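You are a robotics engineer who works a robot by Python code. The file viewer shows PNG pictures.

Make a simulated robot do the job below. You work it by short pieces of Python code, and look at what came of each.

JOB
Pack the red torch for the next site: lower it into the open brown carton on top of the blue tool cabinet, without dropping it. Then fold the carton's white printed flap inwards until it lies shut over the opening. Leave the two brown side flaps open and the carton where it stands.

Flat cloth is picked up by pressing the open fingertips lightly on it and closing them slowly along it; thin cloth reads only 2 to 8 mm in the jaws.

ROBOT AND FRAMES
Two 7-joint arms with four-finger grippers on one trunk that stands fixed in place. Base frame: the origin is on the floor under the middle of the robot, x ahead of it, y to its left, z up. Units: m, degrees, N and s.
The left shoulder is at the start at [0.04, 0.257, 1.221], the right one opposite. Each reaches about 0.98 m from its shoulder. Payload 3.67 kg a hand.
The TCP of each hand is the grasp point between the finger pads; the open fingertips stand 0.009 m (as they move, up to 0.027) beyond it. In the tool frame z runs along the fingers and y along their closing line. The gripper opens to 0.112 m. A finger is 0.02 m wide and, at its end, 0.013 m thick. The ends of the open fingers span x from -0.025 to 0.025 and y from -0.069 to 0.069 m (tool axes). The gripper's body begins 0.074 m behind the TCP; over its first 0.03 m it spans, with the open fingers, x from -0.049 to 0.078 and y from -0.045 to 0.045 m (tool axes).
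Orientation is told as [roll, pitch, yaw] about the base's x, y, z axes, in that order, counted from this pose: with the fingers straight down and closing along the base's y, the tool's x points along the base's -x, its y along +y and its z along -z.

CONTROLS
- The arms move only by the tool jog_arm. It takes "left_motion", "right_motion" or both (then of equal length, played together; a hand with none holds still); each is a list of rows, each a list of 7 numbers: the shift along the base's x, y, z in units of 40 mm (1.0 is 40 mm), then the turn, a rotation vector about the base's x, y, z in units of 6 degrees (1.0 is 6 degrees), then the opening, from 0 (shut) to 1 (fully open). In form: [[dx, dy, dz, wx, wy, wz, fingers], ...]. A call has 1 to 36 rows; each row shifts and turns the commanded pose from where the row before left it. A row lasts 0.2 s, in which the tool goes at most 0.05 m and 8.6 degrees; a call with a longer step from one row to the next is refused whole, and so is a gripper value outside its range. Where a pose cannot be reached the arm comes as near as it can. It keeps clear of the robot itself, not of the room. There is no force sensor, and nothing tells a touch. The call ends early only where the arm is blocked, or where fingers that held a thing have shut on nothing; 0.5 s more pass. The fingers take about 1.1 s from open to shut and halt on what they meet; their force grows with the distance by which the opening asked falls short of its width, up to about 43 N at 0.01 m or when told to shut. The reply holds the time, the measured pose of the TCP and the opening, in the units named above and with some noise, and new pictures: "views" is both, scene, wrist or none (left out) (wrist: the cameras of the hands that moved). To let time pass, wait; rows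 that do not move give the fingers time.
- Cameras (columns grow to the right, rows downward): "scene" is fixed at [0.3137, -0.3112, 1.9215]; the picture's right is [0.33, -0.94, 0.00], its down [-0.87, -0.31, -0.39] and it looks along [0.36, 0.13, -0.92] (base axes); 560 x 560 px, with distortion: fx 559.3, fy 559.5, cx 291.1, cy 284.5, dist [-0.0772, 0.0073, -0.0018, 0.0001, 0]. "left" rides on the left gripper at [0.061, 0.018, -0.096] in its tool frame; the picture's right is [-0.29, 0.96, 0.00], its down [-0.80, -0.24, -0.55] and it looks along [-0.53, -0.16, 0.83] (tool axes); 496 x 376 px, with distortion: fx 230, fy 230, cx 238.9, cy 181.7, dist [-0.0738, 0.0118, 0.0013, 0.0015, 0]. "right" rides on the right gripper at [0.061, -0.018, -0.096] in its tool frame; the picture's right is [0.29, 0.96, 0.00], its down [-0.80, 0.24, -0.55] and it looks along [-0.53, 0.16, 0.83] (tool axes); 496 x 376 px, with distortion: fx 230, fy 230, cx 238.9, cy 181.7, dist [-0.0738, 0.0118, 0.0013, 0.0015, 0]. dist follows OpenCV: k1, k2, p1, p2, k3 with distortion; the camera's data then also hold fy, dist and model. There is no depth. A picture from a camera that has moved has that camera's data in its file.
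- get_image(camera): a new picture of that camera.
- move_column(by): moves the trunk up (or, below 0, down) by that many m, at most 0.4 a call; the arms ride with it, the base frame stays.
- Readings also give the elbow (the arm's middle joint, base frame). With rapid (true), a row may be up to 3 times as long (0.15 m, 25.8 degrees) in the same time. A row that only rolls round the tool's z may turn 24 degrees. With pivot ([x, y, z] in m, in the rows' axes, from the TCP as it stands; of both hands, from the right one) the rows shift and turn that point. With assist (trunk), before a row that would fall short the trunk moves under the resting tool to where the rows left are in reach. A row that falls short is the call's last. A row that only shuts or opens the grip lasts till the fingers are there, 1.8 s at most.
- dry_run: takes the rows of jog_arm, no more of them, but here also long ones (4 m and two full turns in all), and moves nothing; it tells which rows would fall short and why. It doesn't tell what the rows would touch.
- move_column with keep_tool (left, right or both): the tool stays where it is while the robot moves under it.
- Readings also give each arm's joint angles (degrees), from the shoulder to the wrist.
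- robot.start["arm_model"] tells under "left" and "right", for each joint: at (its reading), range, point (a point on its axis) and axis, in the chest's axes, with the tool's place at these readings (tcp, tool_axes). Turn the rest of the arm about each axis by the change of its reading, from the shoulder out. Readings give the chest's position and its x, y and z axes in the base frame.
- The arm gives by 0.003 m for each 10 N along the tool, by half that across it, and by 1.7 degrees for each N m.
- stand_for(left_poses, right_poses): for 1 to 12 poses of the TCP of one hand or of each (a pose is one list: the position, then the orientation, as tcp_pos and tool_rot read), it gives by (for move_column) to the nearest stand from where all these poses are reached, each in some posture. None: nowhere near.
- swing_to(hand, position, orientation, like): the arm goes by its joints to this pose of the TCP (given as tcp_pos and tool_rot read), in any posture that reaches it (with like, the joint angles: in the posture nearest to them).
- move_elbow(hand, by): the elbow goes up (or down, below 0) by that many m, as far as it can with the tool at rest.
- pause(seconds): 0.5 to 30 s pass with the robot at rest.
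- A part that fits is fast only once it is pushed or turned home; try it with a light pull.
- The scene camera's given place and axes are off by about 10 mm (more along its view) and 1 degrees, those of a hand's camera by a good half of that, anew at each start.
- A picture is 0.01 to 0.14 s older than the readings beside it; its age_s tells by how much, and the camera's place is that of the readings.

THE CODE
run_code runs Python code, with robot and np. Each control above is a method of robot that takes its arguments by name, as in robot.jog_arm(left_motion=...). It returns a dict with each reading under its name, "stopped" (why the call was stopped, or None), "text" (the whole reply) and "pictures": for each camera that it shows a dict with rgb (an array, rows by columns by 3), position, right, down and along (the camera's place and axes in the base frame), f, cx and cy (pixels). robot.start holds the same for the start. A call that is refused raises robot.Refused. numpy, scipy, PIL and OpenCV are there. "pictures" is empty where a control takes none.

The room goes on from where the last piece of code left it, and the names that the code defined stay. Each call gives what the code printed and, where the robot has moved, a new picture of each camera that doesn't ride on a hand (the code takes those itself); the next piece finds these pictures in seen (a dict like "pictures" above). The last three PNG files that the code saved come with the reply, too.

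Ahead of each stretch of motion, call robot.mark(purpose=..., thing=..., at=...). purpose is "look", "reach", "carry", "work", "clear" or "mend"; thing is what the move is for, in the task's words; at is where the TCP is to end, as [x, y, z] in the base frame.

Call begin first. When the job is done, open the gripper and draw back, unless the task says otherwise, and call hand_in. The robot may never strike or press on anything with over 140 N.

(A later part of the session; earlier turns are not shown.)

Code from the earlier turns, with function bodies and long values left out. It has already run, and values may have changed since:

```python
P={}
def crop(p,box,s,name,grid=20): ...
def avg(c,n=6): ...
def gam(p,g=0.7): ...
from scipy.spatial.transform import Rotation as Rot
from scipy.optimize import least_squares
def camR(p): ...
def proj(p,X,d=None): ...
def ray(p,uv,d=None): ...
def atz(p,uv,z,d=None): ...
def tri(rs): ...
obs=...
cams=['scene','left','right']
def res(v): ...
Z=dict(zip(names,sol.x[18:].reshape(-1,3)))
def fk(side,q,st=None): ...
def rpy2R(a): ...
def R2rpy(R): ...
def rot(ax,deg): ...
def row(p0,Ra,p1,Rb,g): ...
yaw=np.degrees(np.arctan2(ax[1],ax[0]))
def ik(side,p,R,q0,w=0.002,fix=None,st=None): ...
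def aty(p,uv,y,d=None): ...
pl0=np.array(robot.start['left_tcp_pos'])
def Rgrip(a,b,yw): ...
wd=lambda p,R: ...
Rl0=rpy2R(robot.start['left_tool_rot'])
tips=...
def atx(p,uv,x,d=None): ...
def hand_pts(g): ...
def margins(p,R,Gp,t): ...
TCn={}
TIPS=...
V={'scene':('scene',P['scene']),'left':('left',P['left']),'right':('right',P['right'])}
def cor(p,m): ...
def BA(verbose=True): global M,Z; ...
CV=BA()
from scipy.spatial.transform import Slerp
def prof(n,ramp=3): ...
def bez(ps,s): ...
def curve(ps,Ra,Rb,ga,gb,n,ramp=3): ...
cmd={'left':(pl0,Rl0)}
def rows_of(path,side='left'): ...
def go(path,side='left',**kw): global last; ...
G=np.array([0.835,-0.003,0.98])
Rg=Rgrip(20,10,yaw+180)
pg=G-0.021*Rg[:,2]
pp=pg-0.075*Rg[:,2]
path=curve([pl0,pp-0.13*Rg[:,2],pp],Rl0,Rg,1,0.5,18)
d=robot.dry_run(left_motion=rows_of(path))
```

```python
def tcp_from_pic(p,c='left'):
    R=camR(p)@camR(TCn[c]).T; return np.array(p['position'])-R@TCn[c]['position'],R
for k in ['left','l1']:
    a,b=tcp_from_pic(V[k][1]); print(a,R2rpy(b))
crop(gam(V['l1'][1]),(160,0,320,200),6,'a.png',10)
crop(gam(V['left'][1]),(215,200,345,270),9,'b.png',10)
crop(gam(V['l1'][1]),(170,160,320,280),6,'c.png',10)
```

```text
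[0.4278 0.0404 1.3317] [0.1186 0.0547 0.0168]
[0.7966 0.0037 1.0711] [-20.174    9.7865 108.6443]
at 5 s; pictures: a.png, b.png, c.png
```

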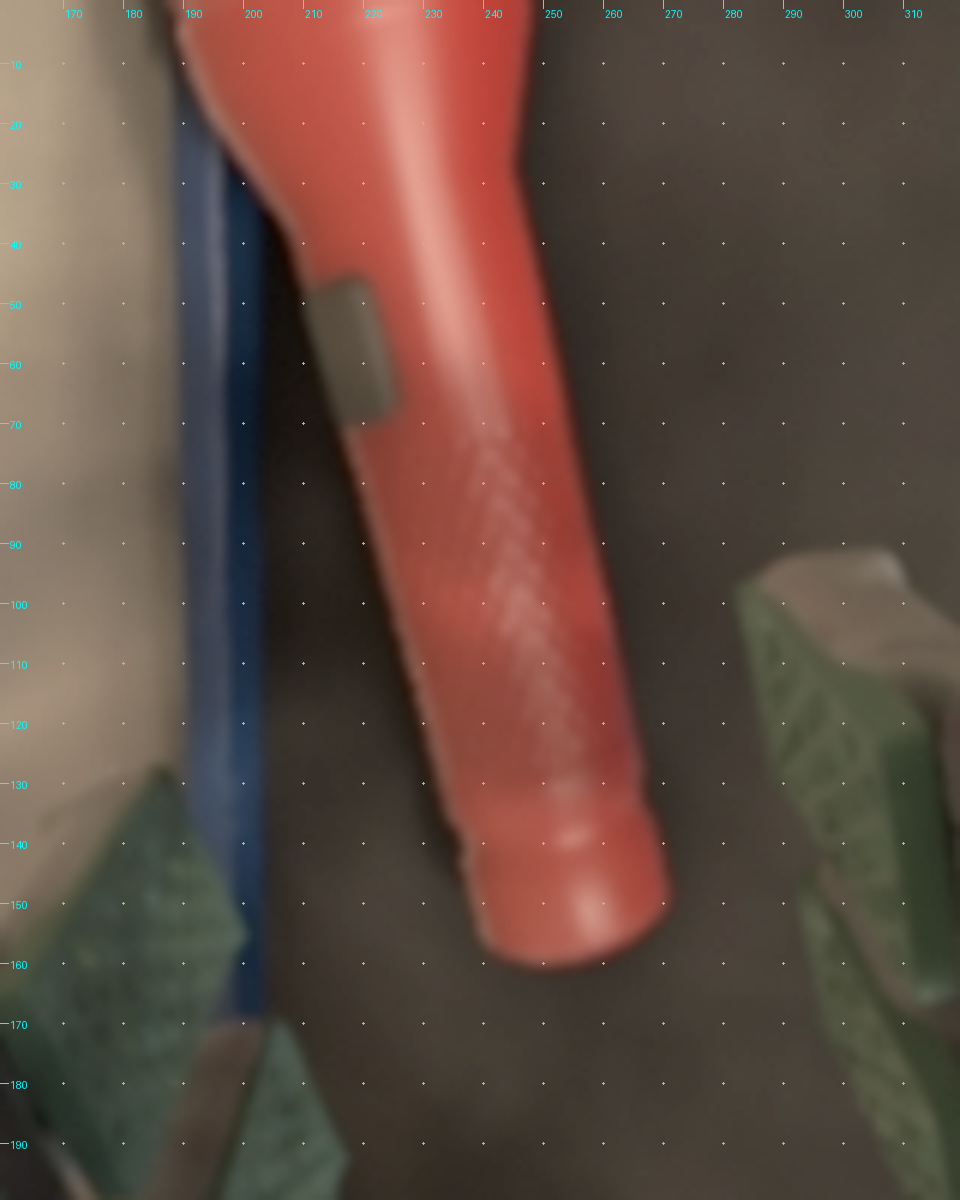

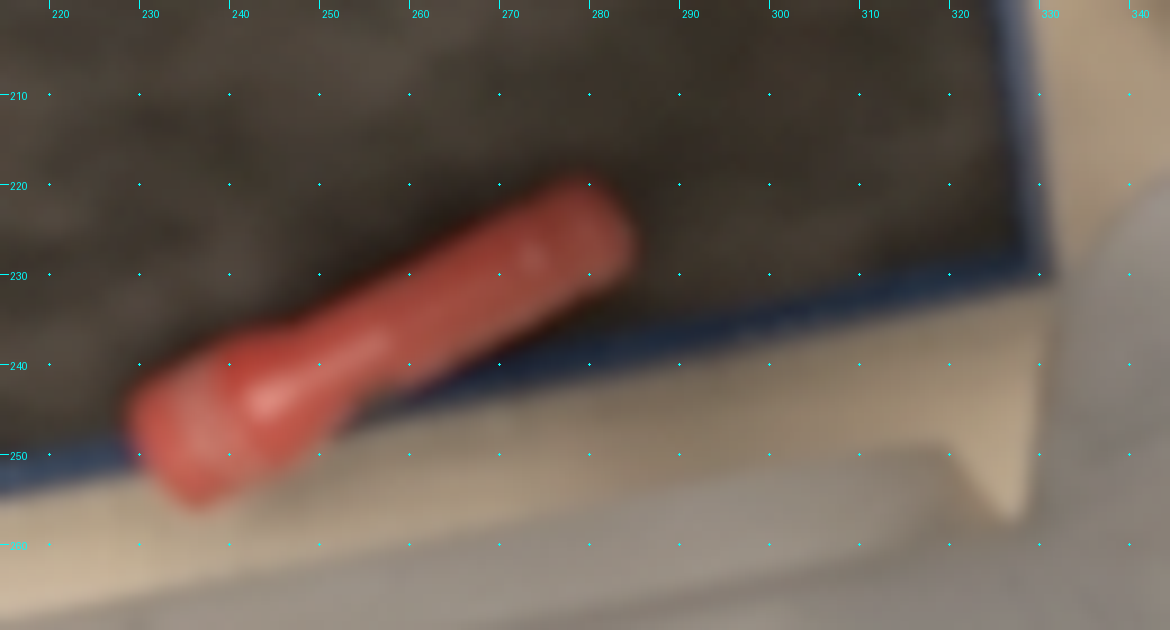

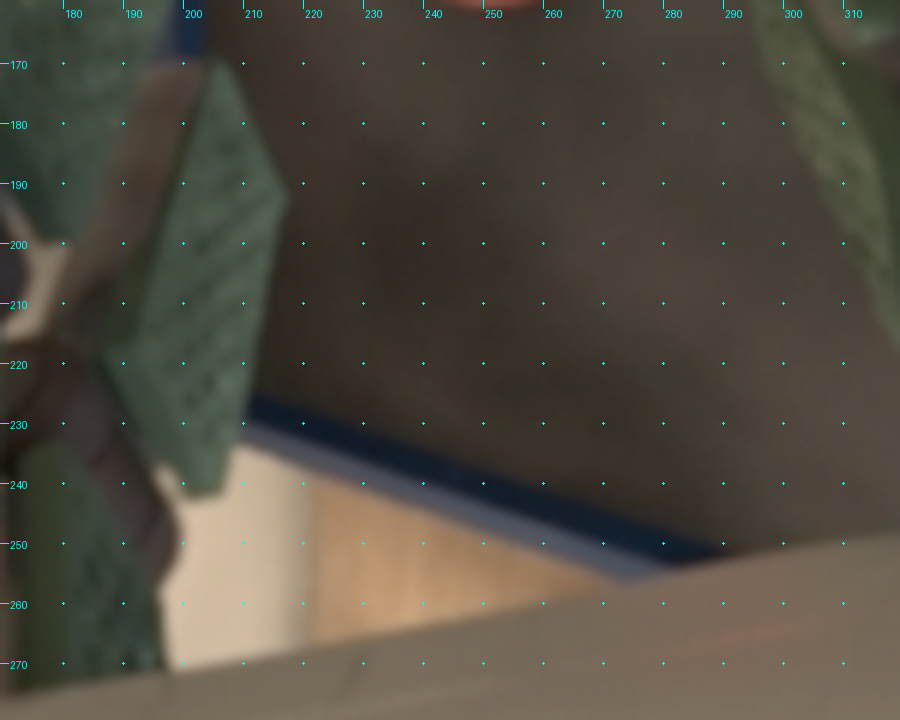

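```python
from scipy.ndimage import map_coordinates
def edges(p,a,b,n,half):
    img=p['rgb'].astype(float); red=img[...,0]
    a=np.array(a,float); b=np.array(b,float); t=(b-a)/np.linalg.norm(b-a); nn=np.array([-t[1],t[0]]); out=[]
    for s in np.linspace(0,1,n):
        c=a+(b-a)*s
        for sg in (-1,1):
            d=np.arange(half*0.6,half*1.45,0.05); Q=c+sg*d[:,None]*nn
            f=map_coordinates(red,[Q[:,1],Q[:,0]],order=3); g=np.clip(-np.gradient(f),0,None); g=np.clip(g-0.4*g.max(),0,None)
            out.append(c+sg*nn*(g@d/g.sum()))
    return np.array(out)
SIL={'scene':edges(V['scene'][1],(221,183.5),(245,183.5),5,8.3),'left':edges(V['left'][1],(274,228.7),(264,234.3),5,5.3),'l1':edges(V['l1'][1],(237,78),(248.5,125),6,17)}
for k,e in SIL.items(): print(k,np.linalg.norm(e[::2]-e[1::2],axis=1).round(2))
obs['cFL']['l1']=(194.7,228.4); obs['cFL']['left']=(331.8,230.7)
obs['tail']=dict(scene=(208,183.5),left=(281.7,224.3),l1=(255,152))
obs['sw']=dict(scene=(252.5,176.2),l1=(217.5,58))
obs['groove']=dict(scene=(217.3,183.4),l1=(251.7,135.5))
def BA(verbose=True,tw=2.0):
    global M,Z,TOR
    names=list(obs); vn=[k for k in V if V[k][0]!='scene']; n0=18+6*len(vn)
    def unpack(x):
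        M={c:x[6*i:6*i+6] for i,c in enumerate(cams)}; E={k:x[18+6*i:24+6*i] for i,k in enumerate(vn)}
        Z=dict(zip(names,x[n0+5:].reshape(-1,3)))
        CV={k:cor(p,M[c]+E.get(k,0)) for k,(c,p) in V.items()}
        t=x[n0:n0+5]; d=np.array([t[2],-1,t[3]]); T=(np.array([t[0],0,t[1]]),d/np.linalg.norm(d),t[4])
        return M,E,Z,CV,T
    def res(x):
        M,E,Z,CV,T=unpack(x); r=[]
        for vk in V:
            ks=[k for k in names if vk in obs[k]]
            if ks: r+=list(((proj(CV[vk],[Z[k] for k in ks])-[obs[k][vk] for k in ks])/0.7).ravel())
        for vk,e in SIL.items():
            for uv in e:
                c,w=ray(CV[vk],uv); n=np.cross(w,T[1]); n/=np.linalg.norm(n)
                r.append((abs((T[0]-c)@n)-T[2])/np.linalg.norm(T[0]-c)*CV[vk]['f']/0.6)
        for c in cams:
            s=1 if c=='scene' else .55
            r+=list(M[c][:3]/(np.array([.008,.008,.014])*s))+list(M[c][3:]/(np.radians(.8)*s))
        for k in vn: r+=list(E[k][:3]/0.0005)+list(E[k][3:]/np.radians(.08))
        for c in TIPS:
            r+=list(((proj(cor(TCn[c],M[c]),[[x,y,0.009] for x,y in TIPS[c]])-list(TIPS[c].values()))/tw).ravel())
        for g in (['FL','FR','NR','NL'],['cNL','cFL','cFR','cNR'],['WL','WR'],['bNR','bNL'],['LFn','LFf'],['RFn','RFf']):
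            m=np.mean([Z[k][2] for k in g]); r+=[(Z[k][2]-m)/0.0007 for k in g]
        return r
    s=least_squares(res,np.r_[np.zeros(n0),[0.835,0.98,0.34,0.05,0.016],np.concatenate([Z[k] if k in Z else tri([ray(V[c][1],uv) for c,uv in obs[k].items()])[0] for k in names])],loss='soft_l1',x_scale=0.005)
    M,E,Z,CV,TOR=unpack(s.x)
    print('cost',s.cost,'torch',TOR,'sd',np.sqrt(np.diag(np.linalg.pinv(s.jac.T@s.jac)))[n0:n0+5])
    for c in cams: print(c,M[c][:3],np.degrees(M[c][3:]))
    if verbose:
        for c in TIPS: print(c,(proj(cor(TCn[c],M[c]),[[x,y,0.009] for x,y in TIPS[c]])-list(TIPS[c].values())).round(1).tolist())
        for k in names: print(k,Z[k],[np.round(proj(CV[c],Z[k])[0]-uv,1).tolist() for c,uv in obs[k].items()])
    return CV
CV=BA(False,200); print(Z['bNL'],Z['cFL'])
CV=BA()
tc=cor(TCn['left'],M['left'])
for uv,x,y in [((186.7,126.5),.025,-1),((200.7,155),.005,-1),((206.5,169),-.005,-1),((217.5,192.5),-.025,-1),((282.3,97.5),.025,1),((288.5,130),.005,1),((292.5,146),-.005,1)]:
    print(x,y,atx(tc,uv,x),atz(tc,uv,0.025))
```

```text
scene [16.41 16.22 16.29 16.07 16.19]
left [11.59 11.77 11.76 11.48 11.33]
l1 [35.95 35.48 35.06 34.77 34.1  33.58]
cost 16.043548608730283 torch (array([0.8351, 0.    , 0.9732]), array([ 0.3206, -0.9455,  0.0561]), np.float64(0.015229533544304567)) sd [0.0031 0.007  0.0484 0.0904 0.0003]
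scene [0.0062 0.0031 0.028 ] [-0.3272 -0.0722 -1.1665]
left [-0.0023  0.0053  0.0001] [ 0.4298 -0.5467 -0.1376]
right [ 0.0017 -0.0025 -0.0015] [ 0.1702  0.102  -0.0285]
[ 0.5622 -0.1721  0.9608] [0.895  0.1669 0.9676]
cost 17.52864520956919 torch (array([0.834 , 0.    , 0.9755]), array([ 0.3194, -0.9462,  0.0518]), np.float64(0.0152412015846445)) sd [0.0018 0.0036 0.0474 0.0892 0.0003]
scene [0.0063 0.0052 0.0261] [-0.2405 -0.1015 -0.953 ]
left [-0.0026  0.0059 -0.0027] [ 0.4556 -0.5389  0.0522]
right [ 0.0031 -0.004  -0.0032] [0.107  0.05   0.1258]
left [[-1.1, -0.6], [0.5, 0.2], [-0.2, -0.5], [0.3, -0.3], [0.2, -1.0], [0.4, 0.8], [-0.1, 0.0], [-0.2, 0.8]]
right [[0.1, 0.1], [0.1, 0.3], [0.1, 0.2], [-0.0, -0.0], [0.9, -0.0], [-0.1, 0.4], [0.0, -0.7], [-1.0, -0.7]]
FL [ 0.7869 -0.2457  1.0407] [[-0.0, -0.5], [-0.0, -0.6], [-0.2, -0.4]]
FR [ 0.7228 -0.4366  1.0405] [[0.1, -0.0], [0.1, -0.0]]
NR [ 0.4986 -0.3616  1.0404] [[-0.1, 0.2], [-0.1, 0.6], [0.1, -0.0]]
NL [ 0.5636 -0.171   1.0404] [[-0.1, -0.1], [-0.2, -0.0]]
LFn [ 0.5849 -0.1064  0.9728] [[-0.0, 0.1], [0.1, 0.1]]
LFf [ 0.8054 -0.1797  0.9728] [[-0.0, -0.3], [-0.3, -0.4]]
RFf [ 0.6984 -0.5     0.9709] [[-0.1, -0.4], [-0.2, -0.8]]
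RFn [ 0.4784 -0.4253  0.9707] [[-0.2, -0.1], [0.1, 0.2]]
WL [ 0.5427 -0.1669  1.0894] [[0.5, 0.2], [1.0, -0.3]]
WR [ 0.4815 -0.353   1.0889] [[-0.5, 0.0], [-0.6, 0.2], [-0.2, 0.3]]
bNR [ 0.4982 -0.3581  0.9626] [[0.2, -0.3], [0.0, -0.2], [0.1, -0.3]]
bNL [ 0.5608 -0.1719  0.9625] [[0.3, 0.4], [0.1, -0.2], [0.3, 1.1]]
cNL [0.441  0.1674 0.9691] [[-0.4, 0.1], [-0.1, 0.9], [0.0, -0.5]]
cFL [0.8954 0.1667 0.9691] [[-0.3, -1.2], [0.0, 0.6], [1.0, -0.4]]
cFR [ 0.8948 -0.5062  0.9691] [[-0.2, 0.1], [-0.4, 0.2]]
cNR [ 0.4415 -0.507   0.9691] [[-0.0, 0.1], [0.0, -0.0]]
tail [0.8221 0.0359 0.9734] [[0.8, -0.0], [0.2, -0.1], [0.1, 0.2]]
head [ 0.8712 -0.1201  0.9856] [[0.3, 0.3], [0.4, -0.2], [0.1, 0.5]]
sw [ 0.8536 -0.0438  0.9953] [[-0.1, 0.2], [-0.1, -0.0]]
groove [0.826  0.0188 0.977 ] [[0.1, 0.1], [-0.0, 0.1]]
0.025 -1 [ 0.025  -0.0275  0.0227] [ 0.0244 -0.0282  0.025 ]
0.005 -1 [ 0.005  -0.0274  0.0251] [ 0.005  -0.0273  0.025 ]
-0.005 -1 [-0.005  -0.0273  0.0244] [-0.0053 -0.0275  0.025 ]
-0.025 -1 [-0.025  -0.0273  0.0255] [-0.0247 -0.0271  0.025 ]
0.025 1 [0.025  0.0272 0.0227] [0.0244 0.0274 0.025 ]
0.005 1 [0.005  0.0272 0.0258] [0.0053 0.0272 0.025 ]
-0.005 1 [-0.005   0.0275  0.0244] [-0.0053  0.0276  0.025 ]
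at 5 s; pictures: none, as the robot has not moved
```

```python
for uv in [(347.8,88),(353.5,86),(358,83),(368,81.7),(378,81.3),(383,86.5),(407,93.5)]: print(uv,atx(tc,uv,0.025))
def sync(side='left',n=5):
    a=[tcp_from_pic(robot.get_image(camera=side)['pictures'][side],side) for i in range(n)]
    cmd[side]=(np.mean([x[0] for x in a],0),Rot.from_matrix([x[1] for x in a]).mean().as_matrix()); return cmd[side]
p,R=sync()
G=TOR[0]+0.006*TOR[1]; yawT=np.degrees(np.arctan2(TOR[1][1],TOR[1][0]))
Rg=Rgrip(19.5,9.5,yawT+180); pg=G-0.022*Rg[:,2]; p1=pg-0.006*Rg[:,2]
print(G,pg,wd(pg,Rg))
path=curve([p,p1-0.03*Rg[:,2],p1],R,Rg,0.5,0.41,6,2.5)
d=robot.dry_run(left_motion=rows_of(path)); print(d['text'])
if 'every row' in d['text']:
    robot.mark(purpose='reach',thing='red torch',at=list(pg))
    go(path)
    V['l2']=('left',avg('left'))
    crop(gam(V['l2'][1]),(0,0,496,376),2,'a.png',20)
    crop(gam(V['l2'][1]),(150,0,350,240),5,'b.png',10)
    a,b=tcp_from_pic(V['l2'][1]); print(a,R2rpy(b))
```

```text
(347.8, 88) [0.025  0.0554 0.0076]
(353.5, 86) [0.025  0.0582 0.0083]
(358, 83) [0.025  0.0614 0.0109]
(368, 81.7) [0.025  0.0651 0.0088]
(378, 81.3) [0.025  0.068  0.0055]
(383, 86.5) [ 0.025   0.0658 -0.0031]
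(407, 93.5) [ 0.025   0.0671 -0.0173]
[ 0.8359 -0.0057  0.9758] [ 0.8278 -0.0048  0.9963] 0.7517
every row is in reach
time_s: 7.5
left_tcp_pos: [0.8265, -0.0048, 1.0014]
left_tool_rot: [-19.3, 9.3, 109.0]
left_finger_gap: 0.0449
left_joint angles: [93.2, -5.0, -104.4, 28.6, -86.0, 66.6, -34.3]
left_elbow: [0.3862, 0.1953, 1.2299]
right_tcp_pos: [0.4084, -0.4462, 1.3148]
right_tool_rot: [0.0, 0.1, 0.0]
right_finger_gap: 0.112
right_joint angles: [7.8, 118.5, 20.2, 103.0, 125.7, -107.9, 22.1]
right_elbow: [0.0449, -0.5613, 1.4006]
left joints allow a turn about the tool's z of: [130.0, -200.0]
trunk travel left (down, up): [-0.342, 0.172]
chest position: [0.006, -0.0027, 1.2198]
chest axes: [[1.0, 0.0, -0.0046], [0.0, 1.0, 0.0019], [0.0046, -0.0019, 1.0]]
cmd [ 0.8256 -0.0045  1.0019] [-19.5      9.5    108.6501] stopped None
[ 0.826  -0.0054  1.0018] [-19.4046   9.384  108.8919]
at 7 s; pictures: scene, a.png, b.png
```

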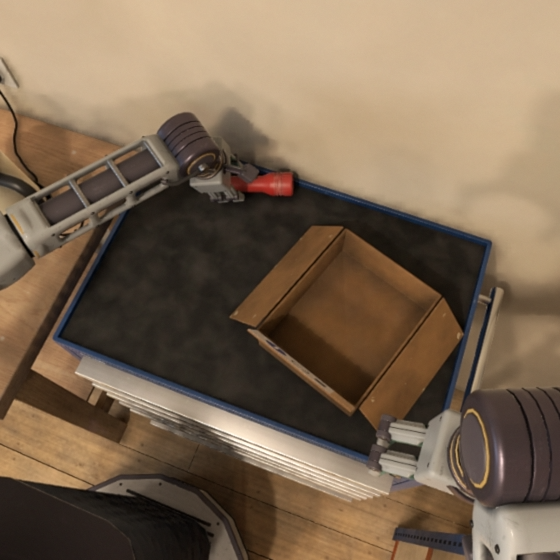

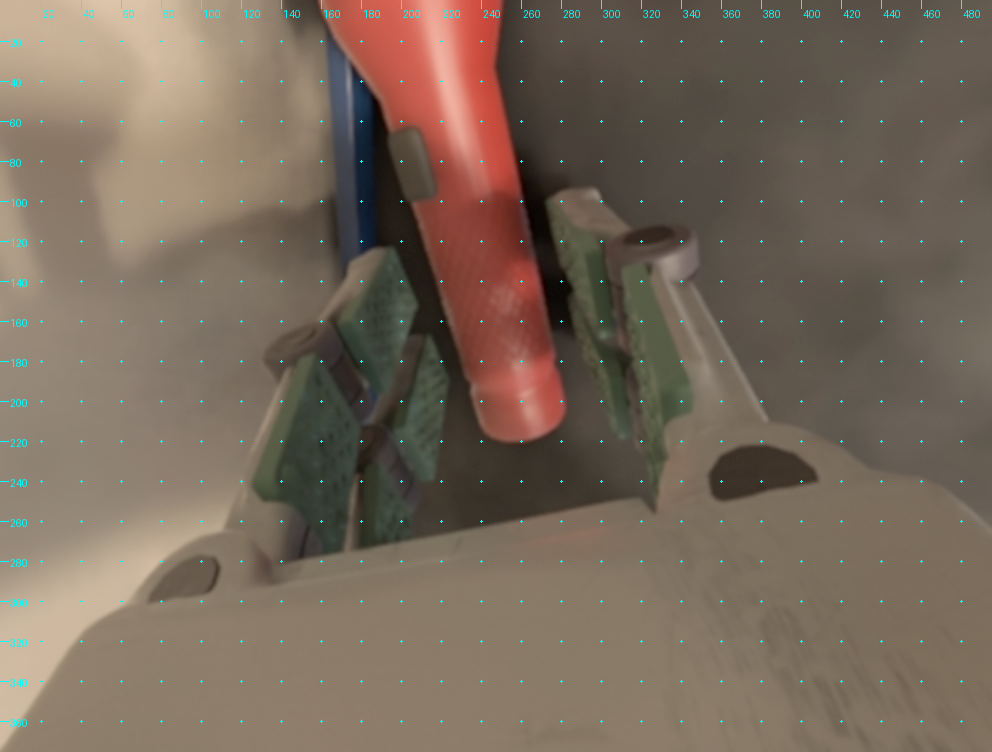

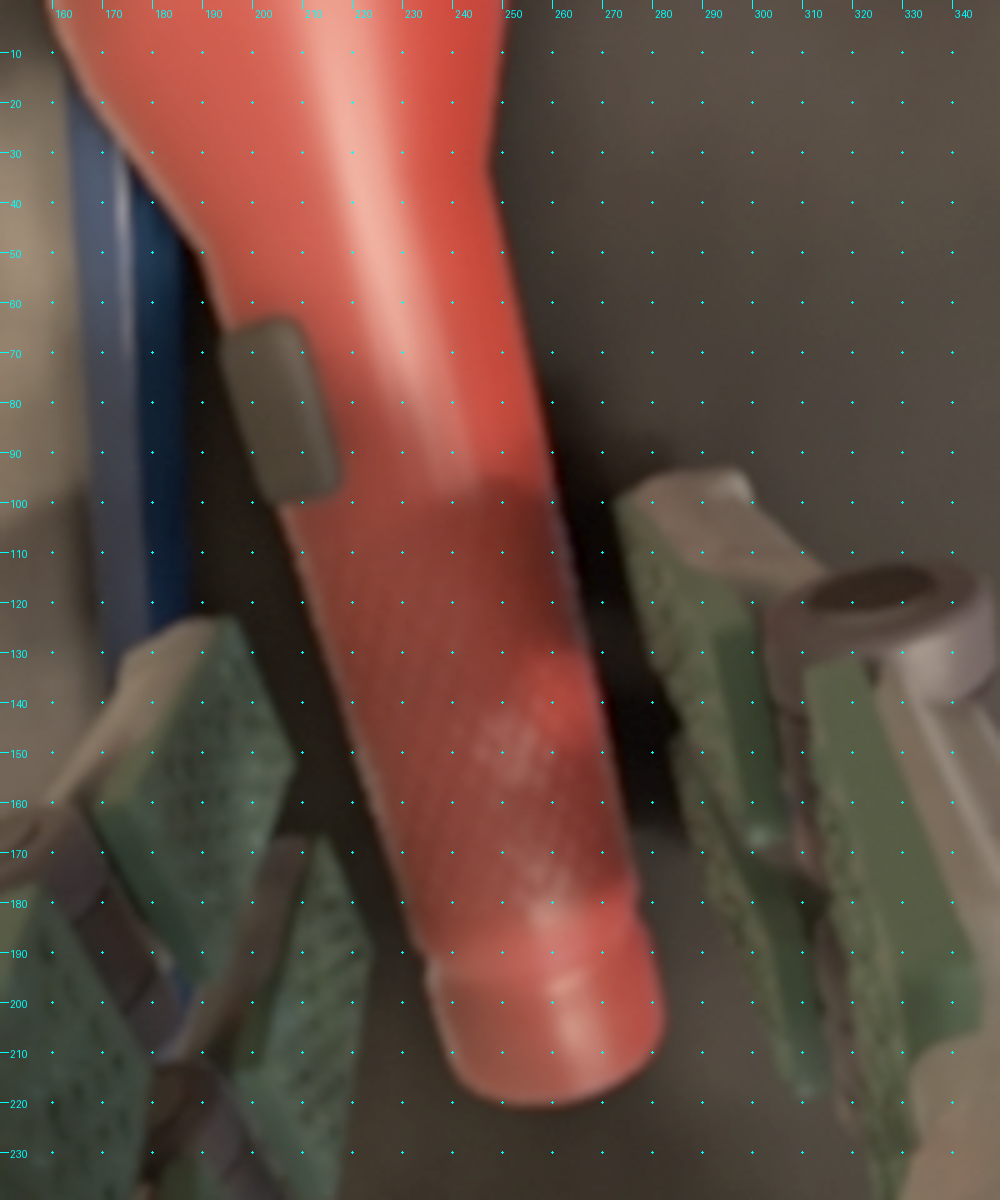

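```python
SIL['l2']=np.r_[edges(V['l2'][1],(235,108),(253,178),7,24.5),edges(V['l2'][1],(220,46),(222,54),2,29.5)]
print(np.linalg.norm(SIL['l2'][::2]-SIL['l2'][1::2],axis=1).round(2))
SIL['l1']=np.r_[SIL['l1'][:12],edges(V['l1'][1],(227.5,38),(228.3,41),2,19.5)]
obs['sw']['l2']=(205.7,81.5); obs['groove']['l2']=(256,187.5); obs['tail']['l2']=(260.5,207.5)
CV=BA(False)
for k in ['tail','groove','sw','head','bNL','cFL']: print(k,Z[k],[np.round(proj(CV[c],Z[k])[0]-uv,1).tolist() for c,uv in obs[k].items()])
p,R=tcp_from_pic(V['l2'][1])
for s in (-.019,.006,.031): print('axis in tool',R.T@(TOR[0]+s*TOR[1]-p))
print('switch',R.T@(Z['sw']-p))
# mat height from the foot of the back rim
for k,uv in [('l1',(203.2,60)),('l2',(187,70)),('l1',(196.3,60)),('l2',(176.3,70))]: print(k,[atz(CV[k],uv,z)[0].round(4) for z in (.955,.96,.965,.97)])
print('lowest finger corner',(p+R@[-.025,.0225+.012,.024])[2],(p+R@[-.025,.0225+.006,.0265])[2])
```

```text
[53.24 52.41 50.95 49.93 49.24 47.8  47.04 59.27 58.74]
cost 19.137105030346603 torch (array([0.8343, 0.    , 0.9747]), array([ 0.3169, -0.9466,  0.0596]), np.float64(0.015267704711873631)) sd [0.0013 0.0025 0.0139 0.0273 0.0002]
scene [0.0069 0.0053 0.0263] [-0.2511 -0.1127 -0.881 ]
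left [-0.0025  0.0059 -0.0026] [ 0.4708 -0.5908  0.0625]
right [ 0.0032 -0.0039 -0.0032] [0.1411 0.0293 0.1634]
tail [0.8219 0.0354 0.9745] [[0.5, -0.2], [0.3, 0.2], [0.1, 0.3], [0.1, -0.2]]
groove [0.826  0.0185 0.9775] [[-0.0, -0.1], [-0.2, 0.0], [0.1, -0.0]]
sw [ 0.8567 -0.0438  0.9891] [[0.4, 0.6], [0.0, -0.3], [-0.1, 0.3]]
head [ 0.8711 -0.1207  0.9854] [[0.3, 0.3], [0.3, -0.2], [0.1, 0.5]]
bNL [ 0.5607 -0.1722  0.9627] [[0.3, 0.4], [0.1, -0.1], [0.3, 1.1]]
cFL [0.8952 0.1659 0.9695] [[-0.4, -1.1], [0.0, 0.7], [1.0, -0.5]]
axis in tool [-0.0257 -0.0011  0.0263]
axis in tool [-0.0008 -0.      0.0287]
axis in tool [0.024  0.001  0.0311]
switch [ 0.0436 -0.0089  0.0244]
l1 [np.float64(0.8896), np.float64(0.8867), np.float64(0.8838), np.float64(0.8809)]
l2 [np.float64(0.89), np.float64(0.8867), np.float64(0.8835), np.float64(0.8802)]
l1 [np.float64(0.8974), np.float64(0.8943), np.float64(0.8912), np.float64(0.8881)]
l2 [np.float64(0.8988), np.float64(0.8952), np.float64(0.8917), np.float64(0.8881)]
lowest finger corner 0.9641002165359827 0.963740521914564
at 7 s; pictures: none, as the robot has not moved
```

```python
p,R=sync()
pg=p+0.0085*R[:,2]
robot.mark(purpose='reach',thing='red torch',at=list(pg))
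path=[(p+0.004*R[:,2],R,0.36),(pg,R,0.32),(pg,R,0.32),(pg,R,0.0)]
go(path)
V3=avg('left'); crop(gam(V3),(150,0,350,240),4,'b.png',10)
a,b=tcp_from_pic(V3); print(a,R2rpy(b)); pgrasp,Rgrasp=a,b
```

```text
time_s: 9.0
left_tcp_pos: [0.828, -0.0066, 0.997]
left_tool_rot: [-19.1, 9.4, 108.7]
left_finger_gap: 0.0285
left_joint angles: [91.9, -7.8, -103.8, 22.9, -85.3, 66.8, -37.6]
left_elbow: [0.3852, 0.1781, 1.2248]
right_tcp_pos: [0.4078, -0.4475, 1.3176]
right_tool_rot: [0.0, 0.1, 0.0]
right_finger_gap: 0.112
right_joint angles: [7.5, 118.6, 20.2, 102.9, 125.7, -107.8, 22.0]
right_elbow: [0.0483, -0.5582, 1.4002]
left joints allow a turn about the tool's z of: [130.0, -210.0]
trunk travel left (down, up): [-0.342, 0.172]
chest position: [0.0042, -0.0031, 1.2203]
chest axes: [[1.0, 0.0001, -0.0032], [-0.0001, 1.0, 0.002], [0.0032, -0.002, 1.0]]
cmd [ 0.8291 -0.0057  0.9939] [-19.4046   9.384  108.8919] stopped None
[ 0.8287 -0.0066  0.9982] [-18.9859   9.4264 108.6874]
at 9 s; pictures: scene, b.png
```

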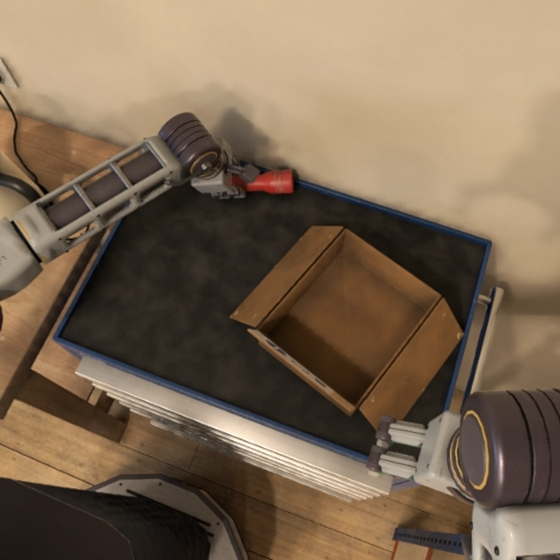

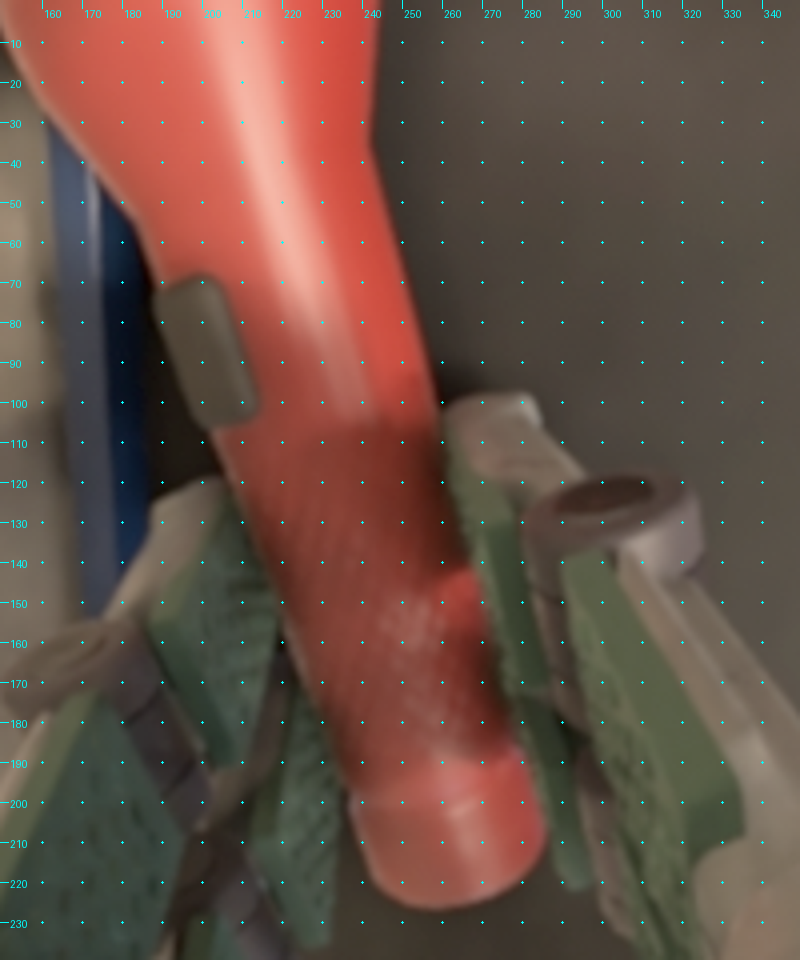

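```python
def axis_in_tool(pic,r=0.0152):
    tc=cor(TCn['left'],M['left']); e=np.r_[edges(pic,(215.5,48),(218,57),3,30),edges(pic,(231,105),(232,108),2,27),edges(pic,(259,198),(261,205),2,23.5)]
    def f(x):
        d=np.array([1,x[2],x[3]]); o=[]
        for uv in e:
            c,w=ray(tc,uv); n=np.cross(w,d); n/=np.linalg.norm(n); o.append(1000*(abs((np.array([0,x[0],x[1]])-c)@n)-r))
        return o
    s=least_squares(f,[0,.024,0,.1]); return s.x,np.round(s.fun,2)
print(axis_in_tool(V3))
p,R=cmd['left']
C=np.mean([Z[k] for k in ['FL','FR','NR','NL']],0); u=(Z['FL']-Z['NL']+Z['FR']-Z['NR'])*[1,1,0]; u/=np.linalg.norm(u); v=np.cross([0,0,1],u); print(C,u)
robot.mark(purpose='carry',thing='red torch',at=list(C-0.043*u+0.01*v+[0,0,-0.04]))
pl=pgrasp+[-0.008,-0.002,0.02]
go(curve([p,pl],R,R,0,0,4,2))
V4=avg('left'); crop(gam(V4),(150,0,350,240),4,'b.png',10); print(axis_in_tool(V4))
a,b=tcp_from_pic(V4); print(a,R2rpy(b))
```

```text
(array([-0.0002,  0.0226, -0.0036,  0.1094]), array([ 0.08,  0.01,  0.03,  0.04,  0.02,  0.03, -0.03,  0.03, -0.15, -0.15, -0.06, -0.03,  0.11,  0.06]))
[ 0.6427 -0.3041  1.0406] [ 0.9481 -0.318   0.    ]
time_s: 10.5
left_tcp_pos: [0.8215, -0.0095, 1.0182]
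left_tool_rot: [-19.4, 9.6, 109.1]
left_finger_gap: 0.0285
left_joint angles: [95.0, -3.7, -104.1, 32.0, -86.1, 67.6, -32.3]
left_elbow: [0.3862, 0.2023, 1.241]
right_tcp_pos: [0.4108, -0.4464, 1.3164]
right_tool_rot: [0.0, 0.1, 0.0]
right_finger_gap: 0.112
right_joint angles: [7.8, 118.4, 20.2, 103.0, 125.7, -107.9, 22.1]
right_elbow: [0.0473, -0.5592, 1.3985]
left joints allow a turn about the tool's z of: [130.0, -200.0]
trunk travel left (down, up): [-0.342, 0.172]
chest position: [0.0059, -0.0023, 1.2199]
chest axes: [[1.0, 0.0, -0.0049], [0.0, 1.0, 0.0023], [0.0049, -0.0023, 1.0]]
cmd [ 0.8207 -0.0086  1.0182] [-19.4046   9.384  108.8919] stopped None
(array([-0.0004,  0.0235, -0.001 ,  0.0991]), array([ 0.08, -0.02,  0.05,  0.03,  0.05,  0.06, -0.07,  0.03, -0.19, -0.14, -0.07, -0.04,  0.14,  0.06]))
[ 0.8198 -0.0105  1.0167] [-19.3775   9.4228 108.8749]
at 10 s; pictures: scene, b.png
```

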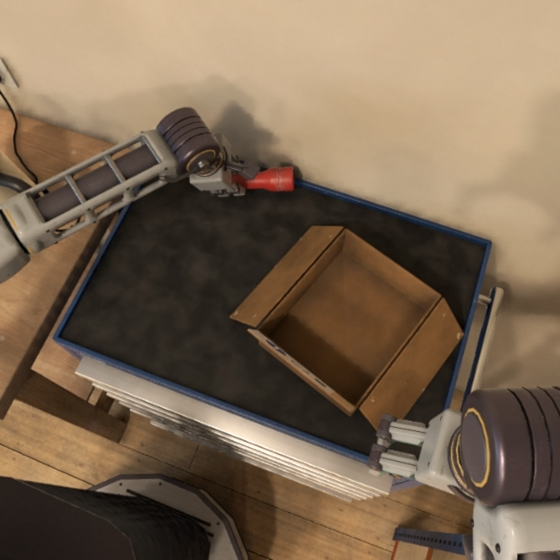

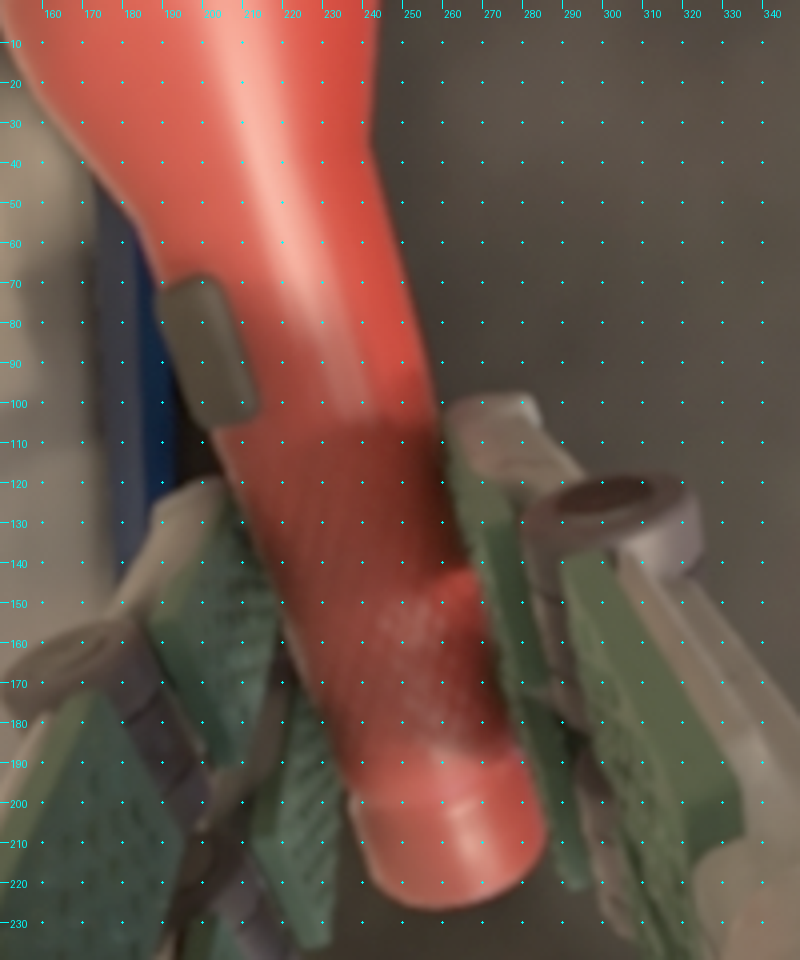

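```python
yawu=np.degrees(np.arctan2(u[1],u[0]))
Rp=Rgrip(-11,9.4,yawu+180); Gp=C-0.038*u+0.008*v; Gp[2]=(pgrasp+0.023*Rgrasp[:,2])[2]+0.003
ppl=Gp-0.023*Rp[:,2]; pa=ppl+[0,0,0.09]
p,R=sync()
path=curve([p,p+[-0.06,-0.01,0.13],pa+[0.03,0.05,0.06],pa],R,Rp,0,0,18,4)
def torch_pts(p,R):
    o=[]
    for s,r in [(-.047,.016),(.06,.016),(.08,.023),(.124,.023)]:
        for a in np.linspace(0,2*np.pi,12,endpoint=False): o.append([s,r*np.cos(a),.023+.105*s+r*np.sin(a)])
    return np.array(o)@R.T+p
for a,b,_ in path:
    T=torch_pts(a,b); print(a,'maxx %.3f minz %.3f v %.3f..%.3f u %.3f..%.3f'%(T[:,0].max(),T[:,2].min(),((T-C)@v).min(),((T-C)@v).max(),((T-C)@u).min(),((T-C)@u).max()))
d=robot.dry_run(left_motion=rows_of(path+[(ppl,Rp,0)])); print(d['text'],margins(ppl-[0,0,.01],Rp,Gp,u))
print(ik('left',pa,Rp,np.array(last['left_joint angles']),st=last))
```

```text
[ 0.818  -0.0108  1.0204] maxx 0.893 minz 0.980 v 0.226..0.382 u 0.038..0.179
[ 0.8131 -0.0123  1.0303] maxx 0.891 minz 0.990 v 0.224..0.378 u 0.033..0.177
[ 0.8042 -0.0165  1.0456] maxx 0.885 minz 1.005 v 0.220..0.370 u 0.025..0.172
[ 0.7909 -0.0258  1.0647] maxx 0.877 minz 1.023 v 0.210..0.356 u 0.014..0.166
[ 0.775  -0.0399  1.0828] maxx 0.866 minz 1.041 v 0.196..0.336 u 0.001..0.159
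[ 0.7586 -0.0571  1.0974] maxx 0.855 minz 1.055 v 0.179..0.312 u -0.010..0.152
[ 0.7422 -0.0765  1.1089] maxx 0.843 minz 1.066 v 0.161..0.286 u -0.021..0.145
[ 0.7258 -0.0974  1.1175] maxx 0.831 minz 1.074 v 0.141..0.259 u -0.031..0.139
[ 0.7096 -0.1194  1.1236] maxx 0.819 minz 1.080 v 0.121..0.231 u -0.040..0.133
[ 0.6937 -0.142   1.1273] maxx 0.807 minz 1.084 v 0.100..0.201 u -0.049..0.126
[ 0.6781 -0.1651  1.1289] maxx 0.795 minz 1.085 v 0.080..0.172 u -0.056..0.120
[ 0.6629 -0.1885  1.1281] maxx 0.782 minz 1.085 v 0.059..0.142 u -0.064..0.114
[ 0.648  -0.2119  1.125 ] maxx 0.770 minz 1.082 v 0.039..0.112 u -0.070..0.108
[ 0.6337 -0.2351  1.119 ] maxx 0.758 minz 1.077 v 0.019..0.082 u -0.077..0.102
[ 0.6214 -0.2553  1.1105] maxx 0.747 minz 1.069 v 0.002..0.056 u -0.082..0.096
[ 0.6132 -0.2689  1.1018] maxx 0.740 minz 1.061 v -0.009..0.038 u -0.085..0.093
[ 0.6087 -0.2765  1.095 ] maxx 0.736 minz 1.054 v -0.015..0.031 u -0.087..0.091
[ 0.6071 -0.2791  1.0921] maxx 0.734 minz 1.051 v -0.017..0.029 u -0.088..0.090
every row is in reach [0.029 0.024 0.03 ]
(array([101.6124, -22.0366, -95.8783,  36.2724, -72.8061,  78.3986,  38.4435]), np.float64(0.00014407263928812363))
at 10 s; pictures: scene
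```

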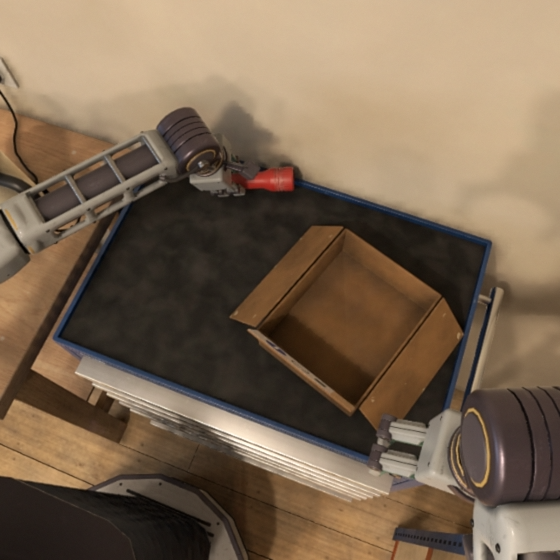

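```python
Rp=Rgrip(-13,9.4,yawu+180); Gp=C-0.038*u+0.011*v; Gp[2]=(pgrasp+0.023*Rgrasp[:,2])[2]+0.003
ppl=Gp-0.023*Rp[:,2]; pa=ppl+[0,0,0.085]
path=curve([p,p+[-0.06,-0.01,0.13],pa+[0.025,0.04,0.06],pa],R,Rp,0,0,17,4)
d=robot.dry_run(left_motion=rows_of(path+[(ppl,Rp,0)])); print(d['text'],margins(ppl-[0,0,.01],Rp,Gp,u))
if 'every row' in d['text']:
    robot.mark(purpose='carry',thing='red torch',at=list(ppl))
    go(path)
    V['l3']=('left',avg('left')); crop(gam(V['l3'][1]),(0,0,496,376),2,'a.png',20)
    print(axis_in_tool(V['l3'][1]))
    crop(gam(avg('right')),(160,80,380,290),4,'c.png')
```

```text
every row is in reach [0.022 0.023 0.03 ]
time_s: 14.4
left_tcp_pos: [0.6084, -0.2766, 1.088]
left_tool_rot: [13.0, 9.4, 161.7]
left_finger_gap: 0.0285
left_joint angles: [102.5, -18.5, -97.0, 41.8, -70.5, 75.8, 40.0]
left_elbow: [0.3568, 0.1167, 1.2841]
right_tcp_pos: [0.4106, -0.4461, 1.3165]
right_tool_rot: [0.0, 0.1, 0.0]
right_finger_gap: 0.112
right_joint angles: [7.5, 118.7, 20.4, 102.9, 125.9, -107.9, 22.1]
right_elbow: [0.0463, -0.5609, 1.4031]
left joints allow a turn about the tool's z of: [210.0, -130.0]
trunk travel left (down, up): [-0.342, 0.172]
chest position: [0.0063, -0.004, 1.2189]
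chest axes: [[1.0, 0.0, -0.0043], [0.0, 1.0, 0.003], [0.0043, -0.003, 1.0]]
cmd [ 0.6083 -0.2755  1.0869] [ 13.       9.4    161.4602] stopped None
(array([-0.0012,  0.0325, -0.0023,  0.0729]), array([ 1.41,  0.73,  1.65,  0.74,  0.62,  0.79, -3.18, -1.8 , -3.37, -2.77,  0.02, -0.67,  1.41,  1.53]))
at 14 s; pictures: scene, a.png, c.png
```

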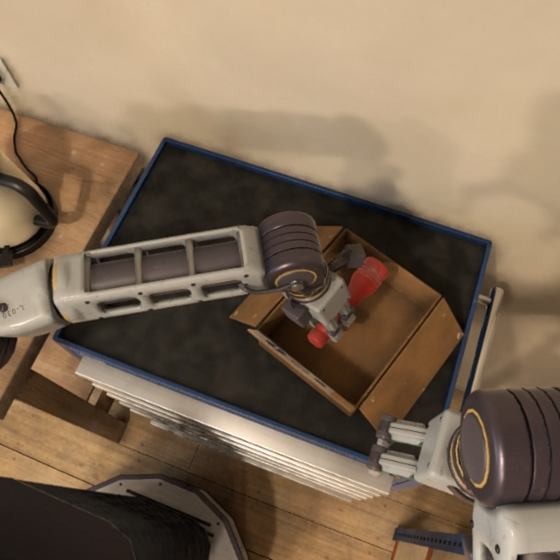

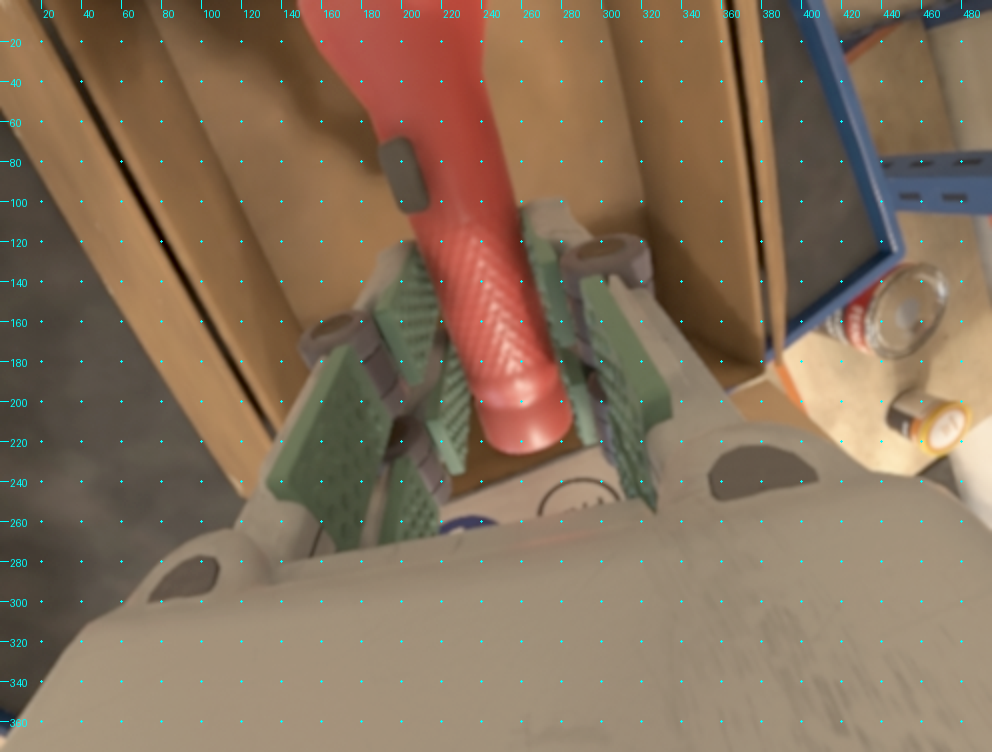

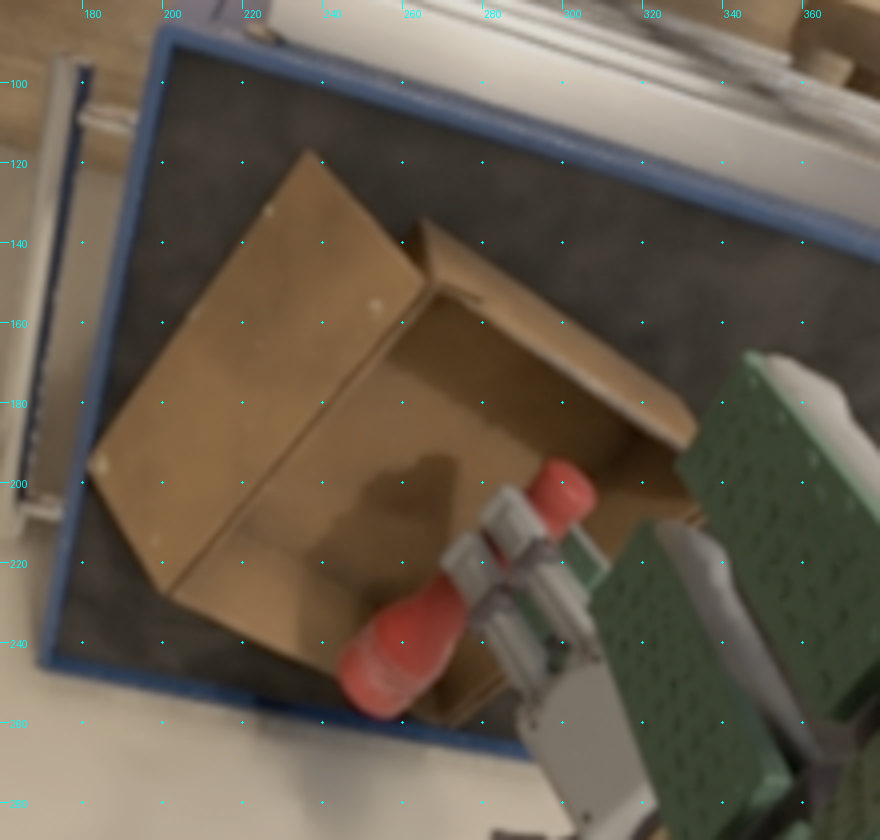

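```python
c3=cor(V['l3'][1],M['left'])
def loc(X): X=np.array(X)-C; return np.array([X@u,X@v,X[2]+C[2]])
def atplane(p,uv,X0,n):
    c,w=ray(p,uv); return c+w*((X0-c)@n)/(w@n)
print('NR',proj(c3,Z['NR']),'WR',proj(c3,Z['WR']),'cNR',proj(c3,Z['cNR']))
for uv in [(305,0),(322,100)]: print('floor R',loc(atplane(c3,uv,C-0.097*v,v)))
for uv in [(76,12),(148,155)]: print('floor L',loc(atplane(c3,uv,C+0.097*v,v)))
for uv in [(364,0),(382,160),(22,10),(130,205),(225,248),(295,223),(365,195)]: print('rim',loc(atz(c3,uv,C[2])))
crop(gam(V['l3'][1]),(280,90,470,250),6,'a.png',10)
crop(gam(V['l3'][1]),(150,0,350,280),4,'b.png',10)
```

```text
NR [[387.017  185.6131]] WR [[434.1956 234.1154]] cNR [[453.827  125.9194]]
floor R [ 0.0489 -0.097   0.9675]
floor R [-0.0446 -0.097   0.9595]
floor L [0.101 0.097 0.961]
floor L [-0.0362  0.097   0.952 ]
rim [ 0.023  -0.0992  1.0406]
rim [-0.093  -0.098   1.0406]
rim [0.0774 0.0995 1.0406]
rim [-0.0526  0.0991  1.0406]
rim [-0.1169  0.0487  1.0406]
rim [-0.1189 -0.0134  1.0406]
rim [-0.1189 -0.0789  1.0406]
at 14 s; pictures: a.png, b.png
```

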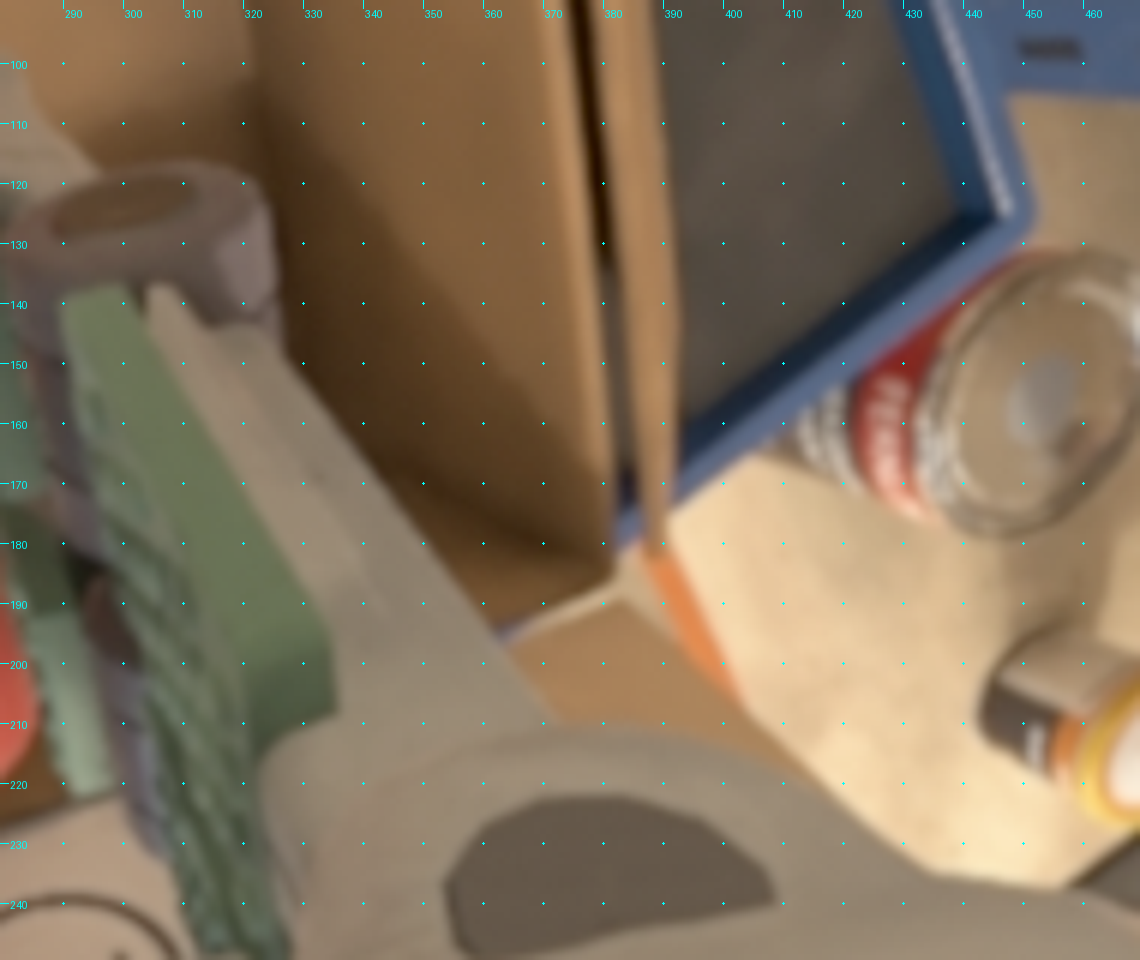

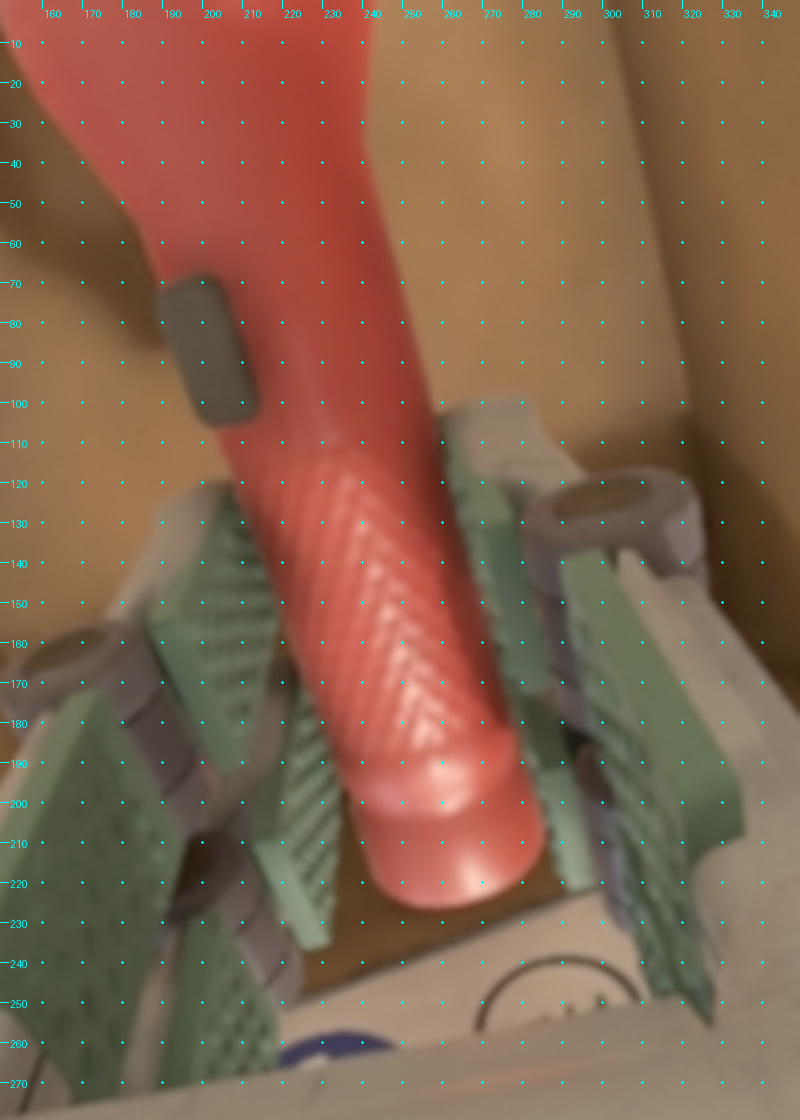

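```python
p,R=sync()
robot.mark(purpose='carry',thing='red torch',at=list(ppl))
tgt=ppl-[0,0,0.0007]
path=[(p+(tgt-p)*s,Rp,0) for s in [.08,.25,.46,.66,.82,.92,.975,1]]
go(path)
V['l4']=('left',avg('left')); crop(gam(V['l4'][1]),(0,0,496,376),2,'a.png',20)
a,b=tcp_from_pic(V['l4'][1]); print(a,R2rpy(b))
crop(gam(avg('right')),(160,80,380,290),4,'c.png')
```

```text
time_s: 16.2
left_tcp_pos: [0.6096, -0.2722, 1.0012]
left_tool_rot: [13.0, 9.3, 161.7]
left_finger_gap: 0.0285
left_joint angles: [95.7, -17.4, -101.0, 44.4, -73.6, 69.3, 40.5]
left_elbow: [0.3647, 0.1212, 1.2448]
right_tcp_pos: [0.4105, -0.4464, 1.3165]
right_tool_rot: [0.0, 0.1, 0.0]
right_finger_gap: 0.112
right_joint angles: [7.6, 118.7, 20.3, 102.9, 125.9, -107.9, 22.1]
right_elbow: [0.0463, -0.5609, 1.4031]
left joints allow a turn about the tool's z of: [210.0, -130.0]
trunk travel left (down, up): [-0.342, 0.172]
chest position: [0.0062, -0.0041, 1.2189]
chest axes: [[1.0, 0.0, -0.0043], [0.0, 1.0, 0.003], [0.0043, -0.003, 1.0]]
cmd [ 0.6083 -0.2755  1.0012] [ 13.       9.4    161.4602] stopped None
[ 0.6104 -0.273   1.0027] [ 12.958    9.4757 161.5608]
at 16 s; pictures: scene, a.png, c.png
```

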